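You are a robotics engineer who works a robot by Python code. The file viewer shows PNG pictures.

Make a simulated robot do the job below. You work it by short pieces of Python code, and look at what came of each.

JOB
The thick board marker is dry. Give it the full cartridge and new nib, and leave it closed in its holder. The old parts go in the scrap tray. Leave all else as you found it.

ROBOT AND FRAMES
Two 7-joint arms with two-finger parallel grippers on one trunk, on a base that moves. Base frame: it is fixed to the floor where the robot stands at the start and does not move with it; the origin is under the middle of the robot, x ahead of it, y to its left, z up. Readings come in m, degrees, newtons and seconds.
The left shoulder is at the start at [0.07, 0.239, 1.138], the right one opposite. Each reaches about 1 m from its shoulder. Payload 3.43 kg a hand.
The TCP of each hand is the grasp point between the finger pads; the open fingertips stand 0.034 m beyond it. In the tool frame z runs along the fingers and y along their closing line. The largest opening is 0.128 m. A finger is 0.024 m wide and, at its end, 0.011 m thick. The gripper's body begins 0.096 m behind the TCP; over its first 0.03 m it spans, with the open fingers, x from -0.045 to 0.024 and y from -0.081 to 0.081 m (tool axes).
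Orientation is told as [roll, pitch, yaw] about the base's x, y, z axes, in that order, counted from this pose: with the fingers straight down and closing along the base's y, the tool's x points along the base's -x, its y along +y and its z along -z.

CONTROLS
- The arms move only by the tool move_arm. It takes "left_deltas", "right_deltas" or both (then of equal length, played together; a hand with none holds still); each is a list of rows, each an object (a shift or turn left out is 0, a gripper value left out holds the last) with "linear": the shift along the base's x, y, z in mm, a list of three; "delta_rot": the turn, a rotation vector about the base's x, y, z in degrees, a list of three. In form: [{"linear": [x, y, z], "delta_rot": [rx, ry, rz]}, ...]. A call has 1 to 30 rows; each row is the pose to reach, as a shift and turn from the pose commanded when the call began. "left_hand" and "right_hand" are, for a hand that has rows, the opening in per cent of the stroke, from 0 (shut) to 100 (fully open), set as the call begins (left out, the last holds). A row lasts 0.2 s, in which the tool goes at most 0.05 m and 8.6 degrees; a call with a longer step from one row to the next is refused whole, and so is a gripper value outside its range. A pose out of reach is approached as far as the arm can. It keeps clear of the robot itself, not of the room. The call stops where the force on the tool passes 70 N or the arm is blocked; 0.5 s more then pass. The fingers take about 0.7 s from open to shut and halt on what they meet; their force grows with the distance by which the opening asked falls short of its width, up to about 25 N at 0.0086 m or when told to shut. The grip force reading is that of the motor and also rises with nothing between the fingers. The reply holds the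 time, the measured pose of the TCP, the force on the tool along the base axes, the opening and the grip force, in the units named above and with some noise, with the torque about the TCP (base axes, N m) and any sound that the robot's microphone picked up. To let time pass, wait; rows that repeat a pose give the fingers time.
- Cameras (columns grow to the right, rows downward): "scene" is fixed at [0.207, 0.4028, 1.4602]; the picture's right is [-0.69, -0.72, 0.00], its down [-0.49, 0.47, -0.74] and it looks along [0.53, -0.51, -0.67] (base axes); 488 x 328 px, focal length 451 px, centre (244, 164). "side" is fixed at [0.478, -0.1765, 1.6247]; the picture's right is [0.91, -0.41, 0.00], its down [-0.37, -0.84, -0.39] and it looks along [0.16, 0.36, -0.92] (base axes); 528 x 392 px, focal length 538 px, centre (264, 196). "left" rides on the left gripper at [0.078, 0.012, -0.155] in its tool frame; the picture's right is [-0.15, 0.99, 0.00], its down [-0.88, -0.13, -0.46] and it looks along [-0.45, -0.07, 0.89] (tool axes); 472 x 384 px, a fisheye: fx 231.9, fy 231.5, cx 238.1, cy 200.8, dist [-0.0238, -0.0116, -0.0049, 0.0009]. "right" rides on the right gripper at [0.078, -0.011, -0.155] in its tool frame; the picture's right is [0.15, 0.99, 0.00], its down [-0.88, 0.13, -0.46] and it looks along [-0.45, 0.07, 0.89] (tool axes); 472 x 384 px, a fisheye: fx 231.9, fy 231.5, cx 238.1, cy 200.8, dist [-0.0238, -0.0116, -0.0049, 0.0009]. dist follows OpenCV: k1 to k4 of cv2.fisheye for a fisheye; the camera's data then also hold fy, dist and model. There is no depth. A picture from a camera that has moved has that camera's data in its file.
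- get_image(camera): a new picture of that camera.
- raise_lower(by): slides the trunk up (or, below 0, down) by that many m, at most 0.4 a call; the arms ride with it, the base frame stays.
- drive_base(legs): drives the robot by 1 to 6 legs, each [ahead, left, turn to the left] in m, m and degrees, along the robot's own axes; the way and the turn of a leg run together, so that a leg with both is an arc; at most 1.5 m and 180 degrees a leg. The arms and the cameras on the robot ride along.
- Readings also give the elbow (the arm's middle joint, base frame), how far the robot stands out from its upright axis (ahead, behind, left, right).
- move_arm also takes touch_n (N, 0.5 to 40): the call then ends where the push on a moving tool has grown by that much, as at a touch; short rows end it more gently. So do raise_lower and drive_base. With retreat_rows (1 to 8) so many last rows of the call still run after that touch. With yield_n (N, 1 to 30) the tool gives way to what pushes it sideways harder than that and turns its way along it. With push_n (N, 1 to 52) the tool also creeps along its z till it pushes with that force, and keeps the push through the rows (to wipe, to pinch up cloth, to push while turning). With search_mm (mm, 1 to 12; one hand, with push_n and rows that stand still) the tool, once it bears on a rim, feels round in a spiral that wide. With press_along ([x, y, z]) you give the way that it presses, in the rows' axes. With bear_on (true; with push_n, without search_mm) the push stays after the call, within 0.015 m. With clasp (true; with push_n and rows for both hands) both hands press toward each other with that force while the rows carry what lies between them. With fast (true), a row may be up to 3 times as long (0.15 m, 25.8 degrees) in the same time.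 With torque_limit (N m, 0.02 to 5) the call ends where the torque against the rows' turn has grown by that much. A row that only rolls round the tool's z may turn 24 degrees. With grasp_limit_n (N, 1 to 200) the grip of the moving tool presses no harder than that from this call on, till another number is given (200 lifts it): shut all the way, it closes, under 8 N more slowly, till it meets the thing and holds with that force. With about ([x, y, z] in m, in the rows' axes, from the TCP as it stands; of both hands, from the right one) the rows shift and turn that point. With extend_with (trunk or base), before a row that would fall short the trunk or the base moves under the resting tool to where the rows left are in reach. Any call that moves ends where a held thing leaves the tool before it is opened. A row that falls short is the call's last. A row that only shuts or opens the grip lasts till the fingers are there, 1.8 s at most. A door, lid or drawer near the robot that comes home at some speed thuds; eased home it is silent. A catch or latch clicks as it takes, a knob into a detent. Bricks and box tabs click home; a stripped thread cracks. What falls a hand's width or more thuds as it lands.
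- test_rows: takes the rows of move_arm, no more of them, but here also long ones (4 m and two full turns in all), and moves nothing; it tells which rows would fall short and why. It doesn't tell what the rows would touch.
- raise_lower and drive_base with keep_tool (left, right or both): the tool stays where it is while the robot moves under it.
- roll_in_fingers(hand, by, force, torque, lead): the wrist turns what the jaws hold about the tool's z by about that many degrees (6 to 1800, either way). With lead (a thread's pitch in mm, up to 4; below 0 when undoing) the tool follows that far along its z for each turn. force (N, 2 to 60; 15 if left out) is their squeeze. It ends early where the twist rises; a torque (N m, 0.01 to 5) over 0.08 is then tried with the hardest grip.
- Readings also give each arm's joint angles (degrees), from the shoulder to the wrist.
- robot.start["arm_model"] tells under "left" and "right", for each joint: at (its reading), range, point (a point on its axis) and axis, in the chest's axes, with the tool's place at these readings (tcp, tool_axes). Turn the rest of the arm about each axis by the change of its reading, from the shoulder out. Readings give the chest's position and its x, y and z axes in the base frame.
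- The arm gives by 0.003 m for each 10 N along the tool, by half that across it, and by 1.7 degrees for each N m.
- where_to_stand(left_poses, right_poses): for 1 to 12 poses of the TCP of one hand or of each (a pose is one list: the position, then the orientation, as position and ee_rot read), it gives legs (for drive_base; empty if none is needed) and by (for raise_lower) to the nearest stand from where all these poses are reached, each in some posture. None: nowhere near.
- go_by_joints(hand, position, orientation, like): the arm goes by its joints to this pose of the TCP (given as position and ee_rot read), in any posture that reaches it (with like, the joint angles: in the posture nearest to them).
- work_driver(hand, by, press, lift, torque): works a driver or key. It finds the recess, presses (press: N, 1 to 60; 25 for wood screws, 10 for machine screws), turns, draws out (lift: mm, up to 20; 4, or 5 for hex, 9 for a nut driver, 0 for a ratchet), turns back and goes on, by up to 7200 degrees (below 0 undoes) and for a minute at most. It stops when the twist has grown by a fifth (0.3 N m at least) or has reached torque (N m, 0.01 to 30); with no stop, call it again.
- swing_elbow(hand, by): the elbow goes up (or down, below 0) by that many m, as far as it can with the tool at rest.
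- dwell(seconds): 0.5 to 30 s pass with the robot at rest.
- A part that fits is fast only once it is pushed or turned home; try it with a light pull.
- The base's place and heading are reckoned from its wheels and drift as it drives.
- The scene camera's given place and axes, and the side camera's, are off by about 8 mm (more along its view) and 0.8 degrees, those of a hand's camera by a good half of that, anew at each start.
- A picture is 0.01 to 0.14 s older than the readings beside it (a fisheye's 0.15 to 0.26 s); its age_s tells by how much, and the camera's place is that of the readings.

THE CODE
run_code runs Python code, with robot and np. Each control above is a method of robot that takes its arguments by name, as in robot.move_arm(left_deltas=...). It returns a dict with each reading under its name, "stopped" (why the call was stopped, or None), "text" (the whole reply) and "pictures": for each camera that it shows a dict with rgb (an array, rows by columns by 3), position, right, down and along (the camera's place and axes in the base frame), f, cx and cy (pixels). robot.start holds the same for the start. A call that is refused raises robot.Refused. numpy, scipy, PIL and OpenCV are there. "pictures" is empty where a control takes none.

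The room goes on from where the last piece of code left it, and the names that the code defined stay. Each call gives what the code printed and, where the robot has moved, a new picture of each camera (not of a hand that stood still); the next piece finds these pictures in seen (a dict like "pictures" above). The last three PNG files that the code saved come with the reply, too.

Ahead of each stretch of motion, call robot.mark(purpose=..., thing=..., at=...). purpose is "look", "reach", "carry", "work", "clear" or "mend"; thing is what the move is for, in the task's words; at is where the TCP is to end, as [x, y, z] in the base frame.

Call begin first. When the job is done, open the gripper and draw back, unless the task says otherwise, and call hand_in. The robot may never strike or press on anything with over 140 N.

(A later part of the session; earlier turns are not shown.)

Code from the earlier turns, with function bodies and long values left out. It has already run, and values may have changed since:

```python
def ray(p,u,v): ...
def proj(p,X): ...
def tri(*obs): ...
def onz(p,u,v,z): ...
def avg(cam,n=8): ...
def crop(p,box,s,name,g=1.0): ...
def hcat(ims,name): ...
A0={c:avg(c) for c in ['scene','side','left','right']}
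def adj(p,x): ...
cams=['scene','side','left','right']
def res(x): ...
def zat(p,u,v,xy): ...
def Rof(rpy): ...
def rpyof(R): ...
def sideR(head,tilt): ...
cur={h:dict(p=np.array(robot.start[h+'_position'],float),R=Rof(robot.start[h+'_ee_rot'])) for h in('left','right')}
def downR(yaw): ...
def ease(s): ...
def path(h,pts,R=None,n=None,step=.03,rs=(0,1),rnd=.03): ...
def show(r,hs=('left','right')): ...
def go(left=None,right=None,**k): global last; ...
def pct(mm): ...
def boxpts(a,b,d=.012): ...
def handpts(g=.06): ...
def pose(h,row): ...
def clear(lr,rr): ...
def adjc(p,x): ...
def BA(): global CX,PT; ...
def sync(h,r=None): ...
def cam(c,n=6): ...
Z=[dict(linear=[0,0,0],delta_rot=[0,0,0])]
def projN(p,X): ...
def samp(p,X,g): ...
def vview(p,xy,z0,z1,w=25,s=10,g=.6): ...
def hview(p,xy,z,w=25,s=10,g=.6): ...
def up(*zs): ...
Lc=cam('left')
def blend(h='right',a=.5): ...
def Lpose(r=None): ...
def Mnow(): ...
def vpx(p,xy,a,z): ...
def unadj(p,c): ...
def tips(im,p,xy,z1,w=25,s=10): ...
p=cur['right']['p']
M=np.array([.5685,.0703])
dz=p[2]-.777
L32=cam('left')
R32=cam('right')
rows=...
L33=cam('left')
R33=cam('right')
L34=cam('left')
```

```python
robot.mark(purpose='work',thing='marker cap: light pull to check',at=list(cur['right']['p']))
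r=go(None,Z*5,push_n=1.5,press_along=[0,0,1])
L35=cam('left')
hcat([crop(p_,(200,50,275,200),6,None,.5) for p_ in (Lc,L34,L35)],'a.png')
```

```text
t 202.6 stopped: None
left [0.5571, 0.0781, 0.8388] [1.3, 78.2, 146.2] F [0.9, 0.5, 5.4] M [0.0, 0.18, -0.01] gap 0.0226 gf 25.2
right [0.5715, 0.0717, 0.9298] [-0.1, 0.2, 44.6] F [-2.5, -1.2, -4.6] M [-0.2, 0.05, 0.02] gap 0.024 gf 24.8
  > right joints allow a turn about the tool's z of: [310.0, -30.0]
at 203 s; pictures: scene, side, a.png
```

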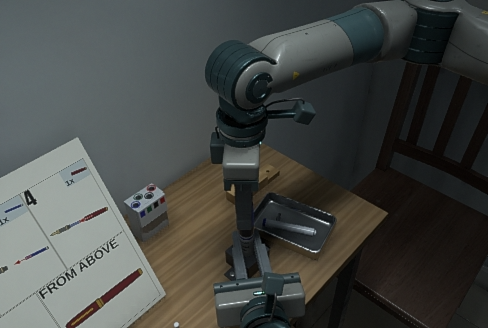

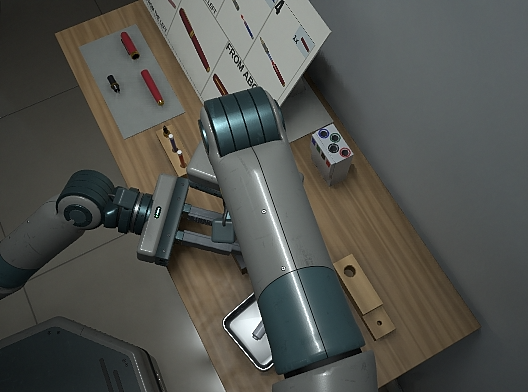

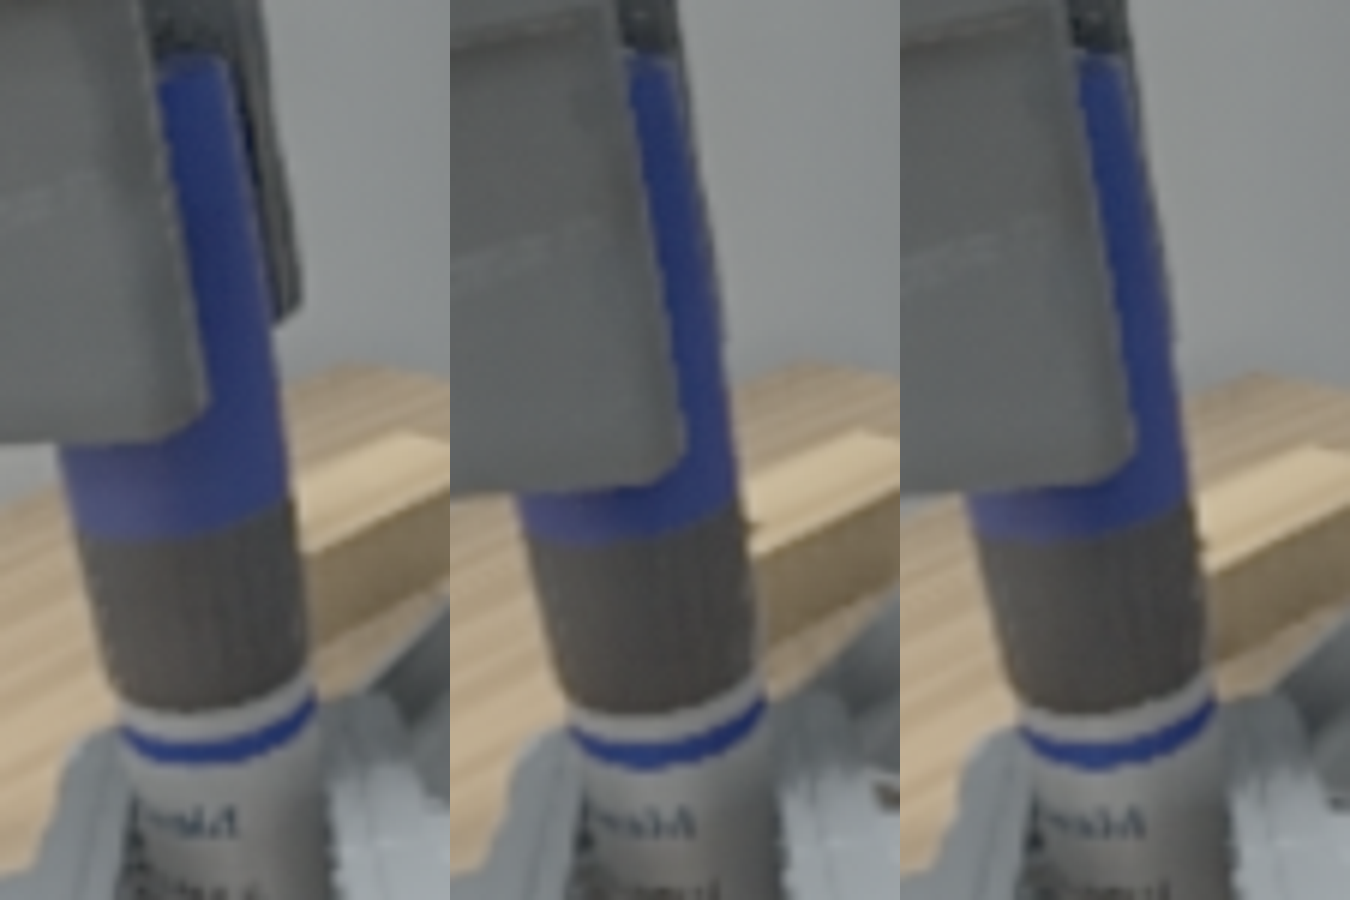

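```python
robot.mark(purpose='clear',thing='board marker',at=[.53,-.12,1.04])
go(None,Z,right_hand=pct(55));sync('right');sync('left')
p=cur['right']['p'];q=cur['left']['p'];zl=cur['left']['R'][:,2]
lr=Z+path('left',[q-zl*.065,q-zl*.08+[0,0,.06]],n=9,rnd=.02)
rr=path('right',[[p[0],p[1],1.03],[.53,-.12,1.04]],n=10,rnd=.04)
t=robot.test_rows(left_deltas=lr,right_deltas=rr)['text'];print(t,clear(lr,rr)[2:].min(0))
if 'every row' in t:
    r=go(lr,rr,left_hand=pct(55))
    F={c:cam(c) for c in cams}
    hcat([crop(A0['scene'],(110,140,360,300),3,None,.7),crop(F['scene'],(110,140,360,300),3,None,.7)],'a.png')
    hcat([crop(A0['side'],(60,0,420,380),2,None,.8),crop(F['side'],(60,0,420,380),2,None,.8)],'b.png')
    crop(F['left'],(60,60,420,320),4,'c.png',.7)
```

```text
t 203.9 stopped: None
left [0.5581, 0.0776, 0.836] [1.0, 78.3, 145.8] F [0.7, -0.3, -0.2] M [-0.02, -0.01, 0.01] gap 0.0226 gf 25.1
right [0.5716, 0.0717, 0.9294] [-0.1, 0.3, 44.6] F [0.3, 0.2, 0.2] M [0.03, 0.01, -0.05] gap 0.0552 gf 0.1
  > right joints allow a turn about the tool's z of: [310.0, -30.0]
left hand would fall short: row 9, 10 (row 9: joint 4 at its end (1 is at the shoulder); short by 0.014 m and 0.0 degrees; the last pose is in reach with the trunk moved by 0.05 m; with extend_with the robot looks for a place from which the rows are in reach) [0.101 0.027 0.165 0.815 0.966]
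at 204 s; pictures: scene, right, side
```

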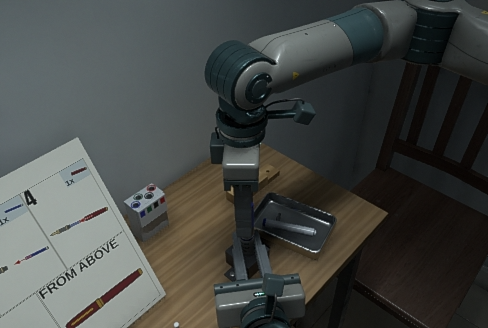

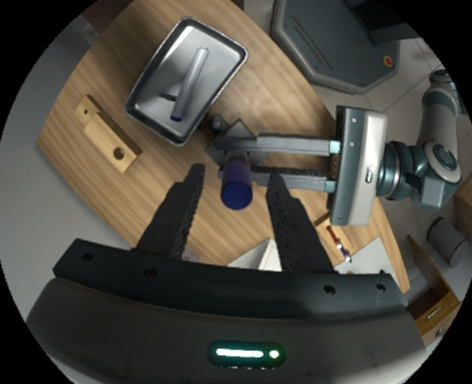

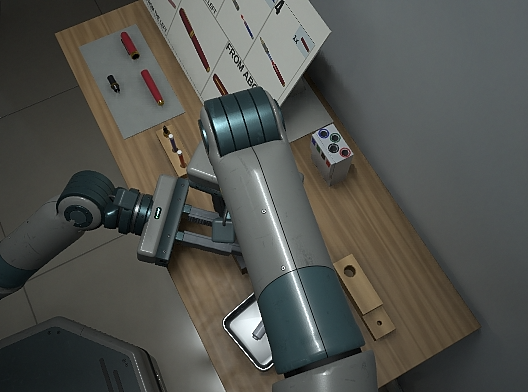

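```python
lr=Z+path('left',[q-zl*.06,[.50,.175,.95]],sideR(-48,25),n=10,rnd=.02,rs=(.3,1))
rr=path('right',[[p[0],p[1],1.03],[.53,-.12,1.04]],n=11,rnd=.04)
t=robot.test_rows(left_deltas=lr,right_deltas=rr)['text'];c=clear(lr,rr);print(t,c)
if 'every row' in t and c[:,1].min()>.02:
    r=go(lr,rr,left_hand=pct(55))
    F={c:cam(c) for c in cams}
    hcat([crop(A0['scene'],(110,140,360,300),3,None,.7),crop(F['scene'],(110,140,360,300),3,None,.7)],'a.png')
    hcat([crop(A0['side'],(60,0,420,380),2,None,.8),crop(F['side'],(60,0,420,380),2,None,.8)],'b.png')
    crop(F['left'],(60,20,420,280),4,'c.png',.7)
```

```text
every row is in reach [[0.052 0.027 0.139 0.811 0.909]
 [0.073 0.027 0.147 0.813 0.931]
 [0.099 0.027 0.159 0.816 0.957]
 [0.127 0.028 0.181 0.82  0.985]
 [0.133 0.035 0.206 0.834 0.998]
 [0.125 0.038 0.23  0.852 0.999]
 [0.126 0.049 0.253 0.87  1.001]
 [0.141 0.066 0.277 0.887 1.003]
 [0.163 0.083 0.297 0.903 1.004]
 [0.185 0.092 0.313 0.915 1.005]
 [0.201 0.097 0.324 0.923 1.006]]
t 206.7 stopped: None
left [0.5002, 0.1755, 0.9497] [0.2, 65.2, 132.5] F [-0.2, 0.1, 0.3] M [-0.05, 0.01, -0.05] gap 0.0557 gf 0.2
right [0.5289, -0.1182, 1.0396] [0.1, -0.2, 44.8] F [-0.3, -0.4, -0.1] M [-0.04, -0.02, -0.01] gap 0.0552 gf 0.1
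  > left joints allow a turn about the tool's z of: [360.0, -10.0]
  > right joints allow a turn about the tool's z of: [340.0, -30.0]
at 207 s; pictures: scene, right, left, side, a.png, b.png, c.png
```

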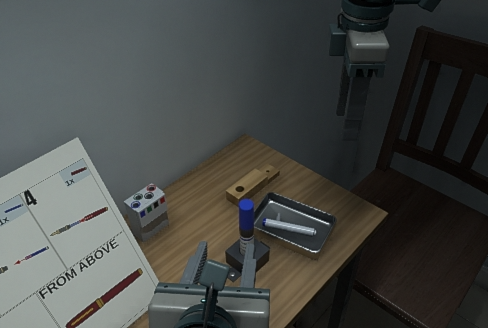

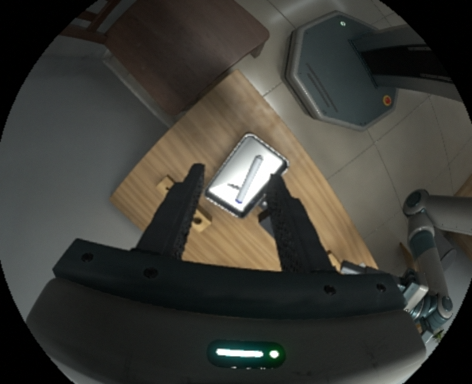

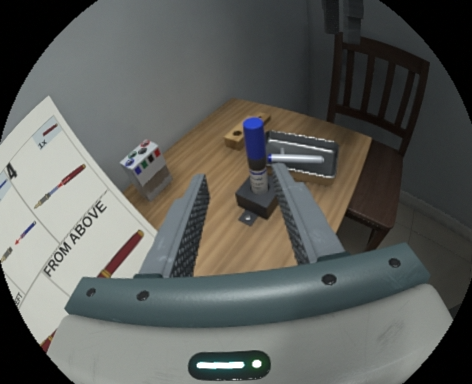

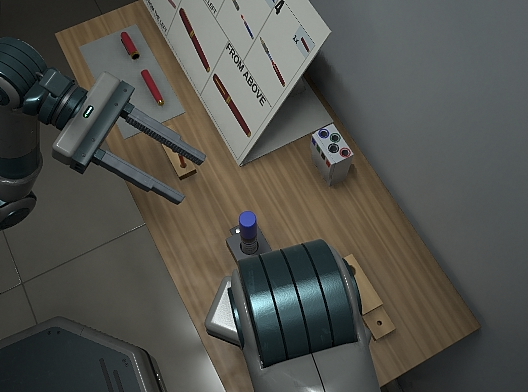

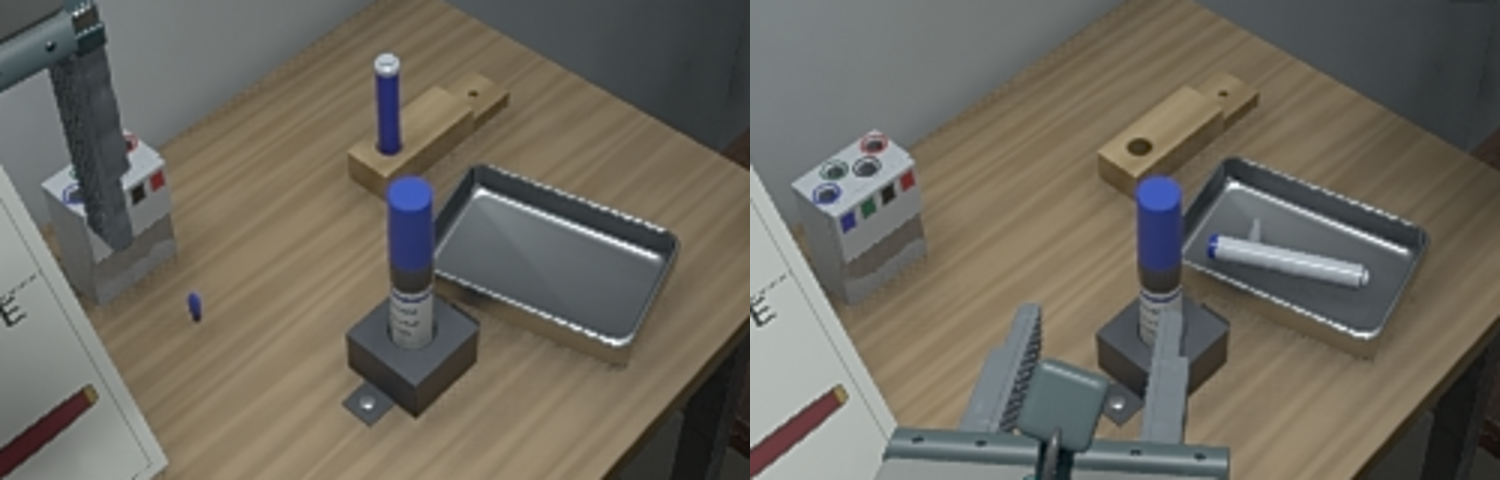

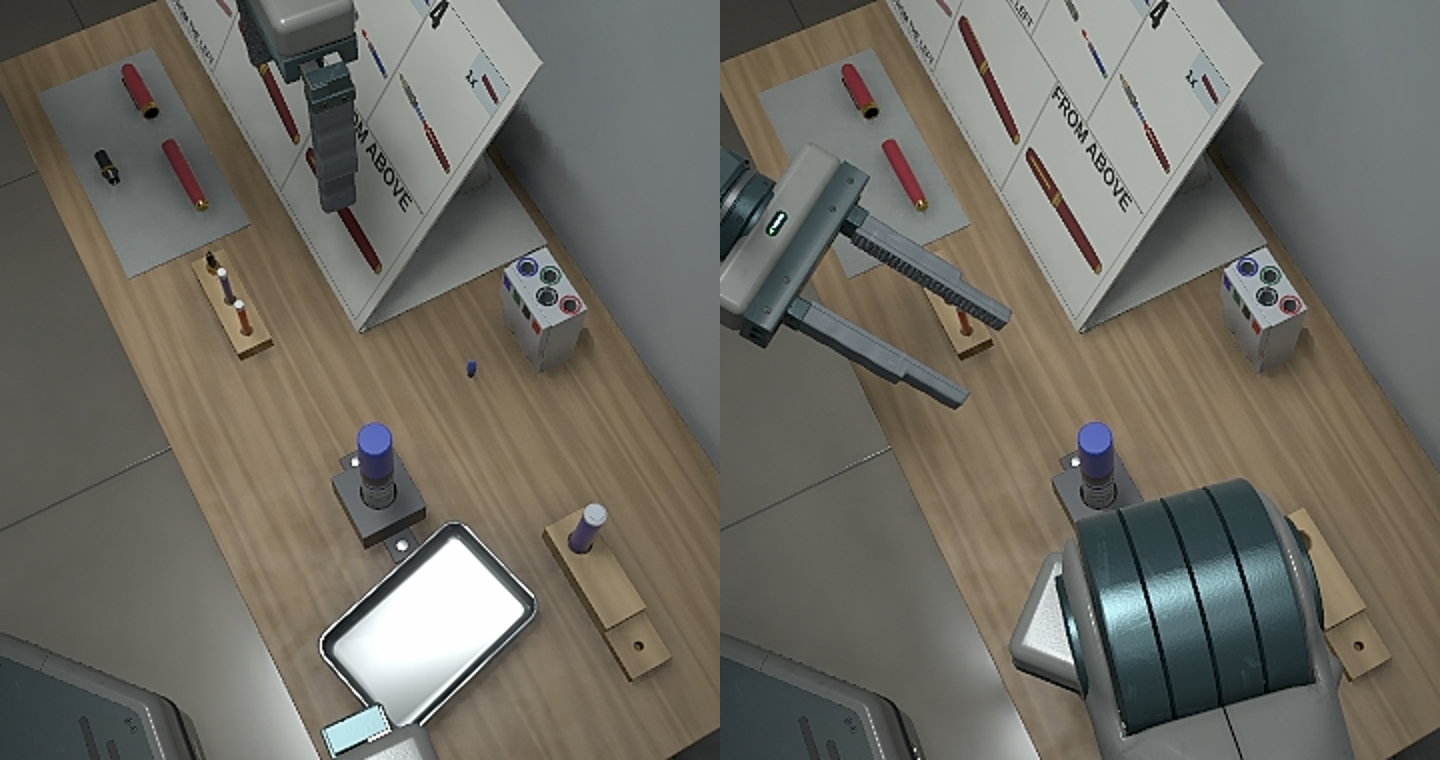

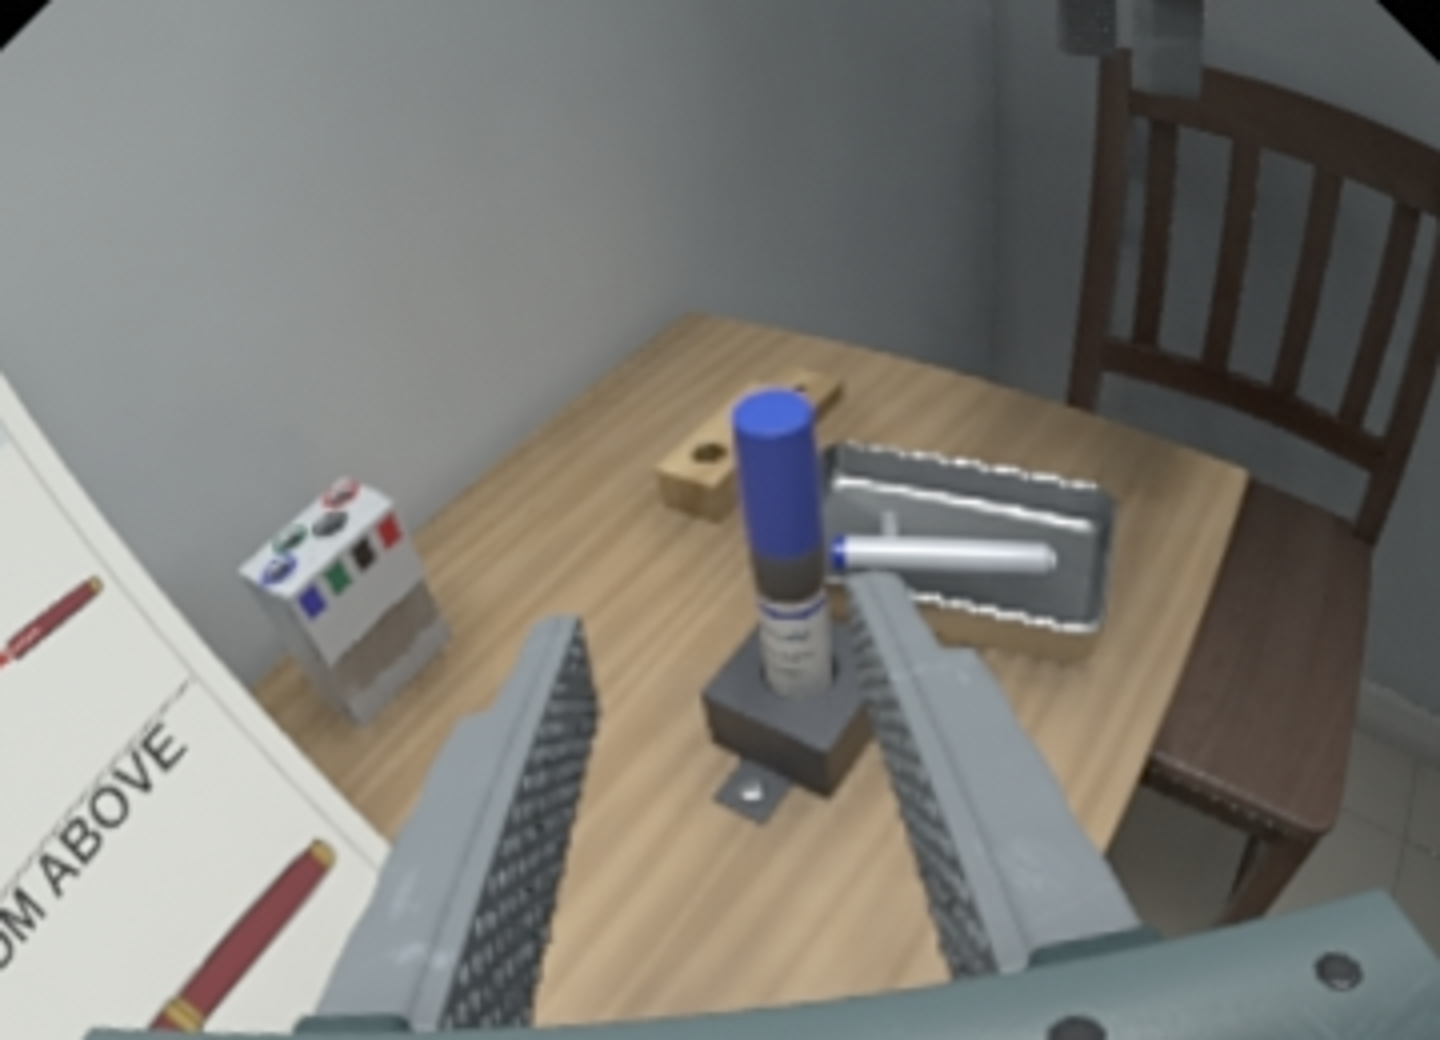

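Request:
hand_in()

```text
Handed in.
```

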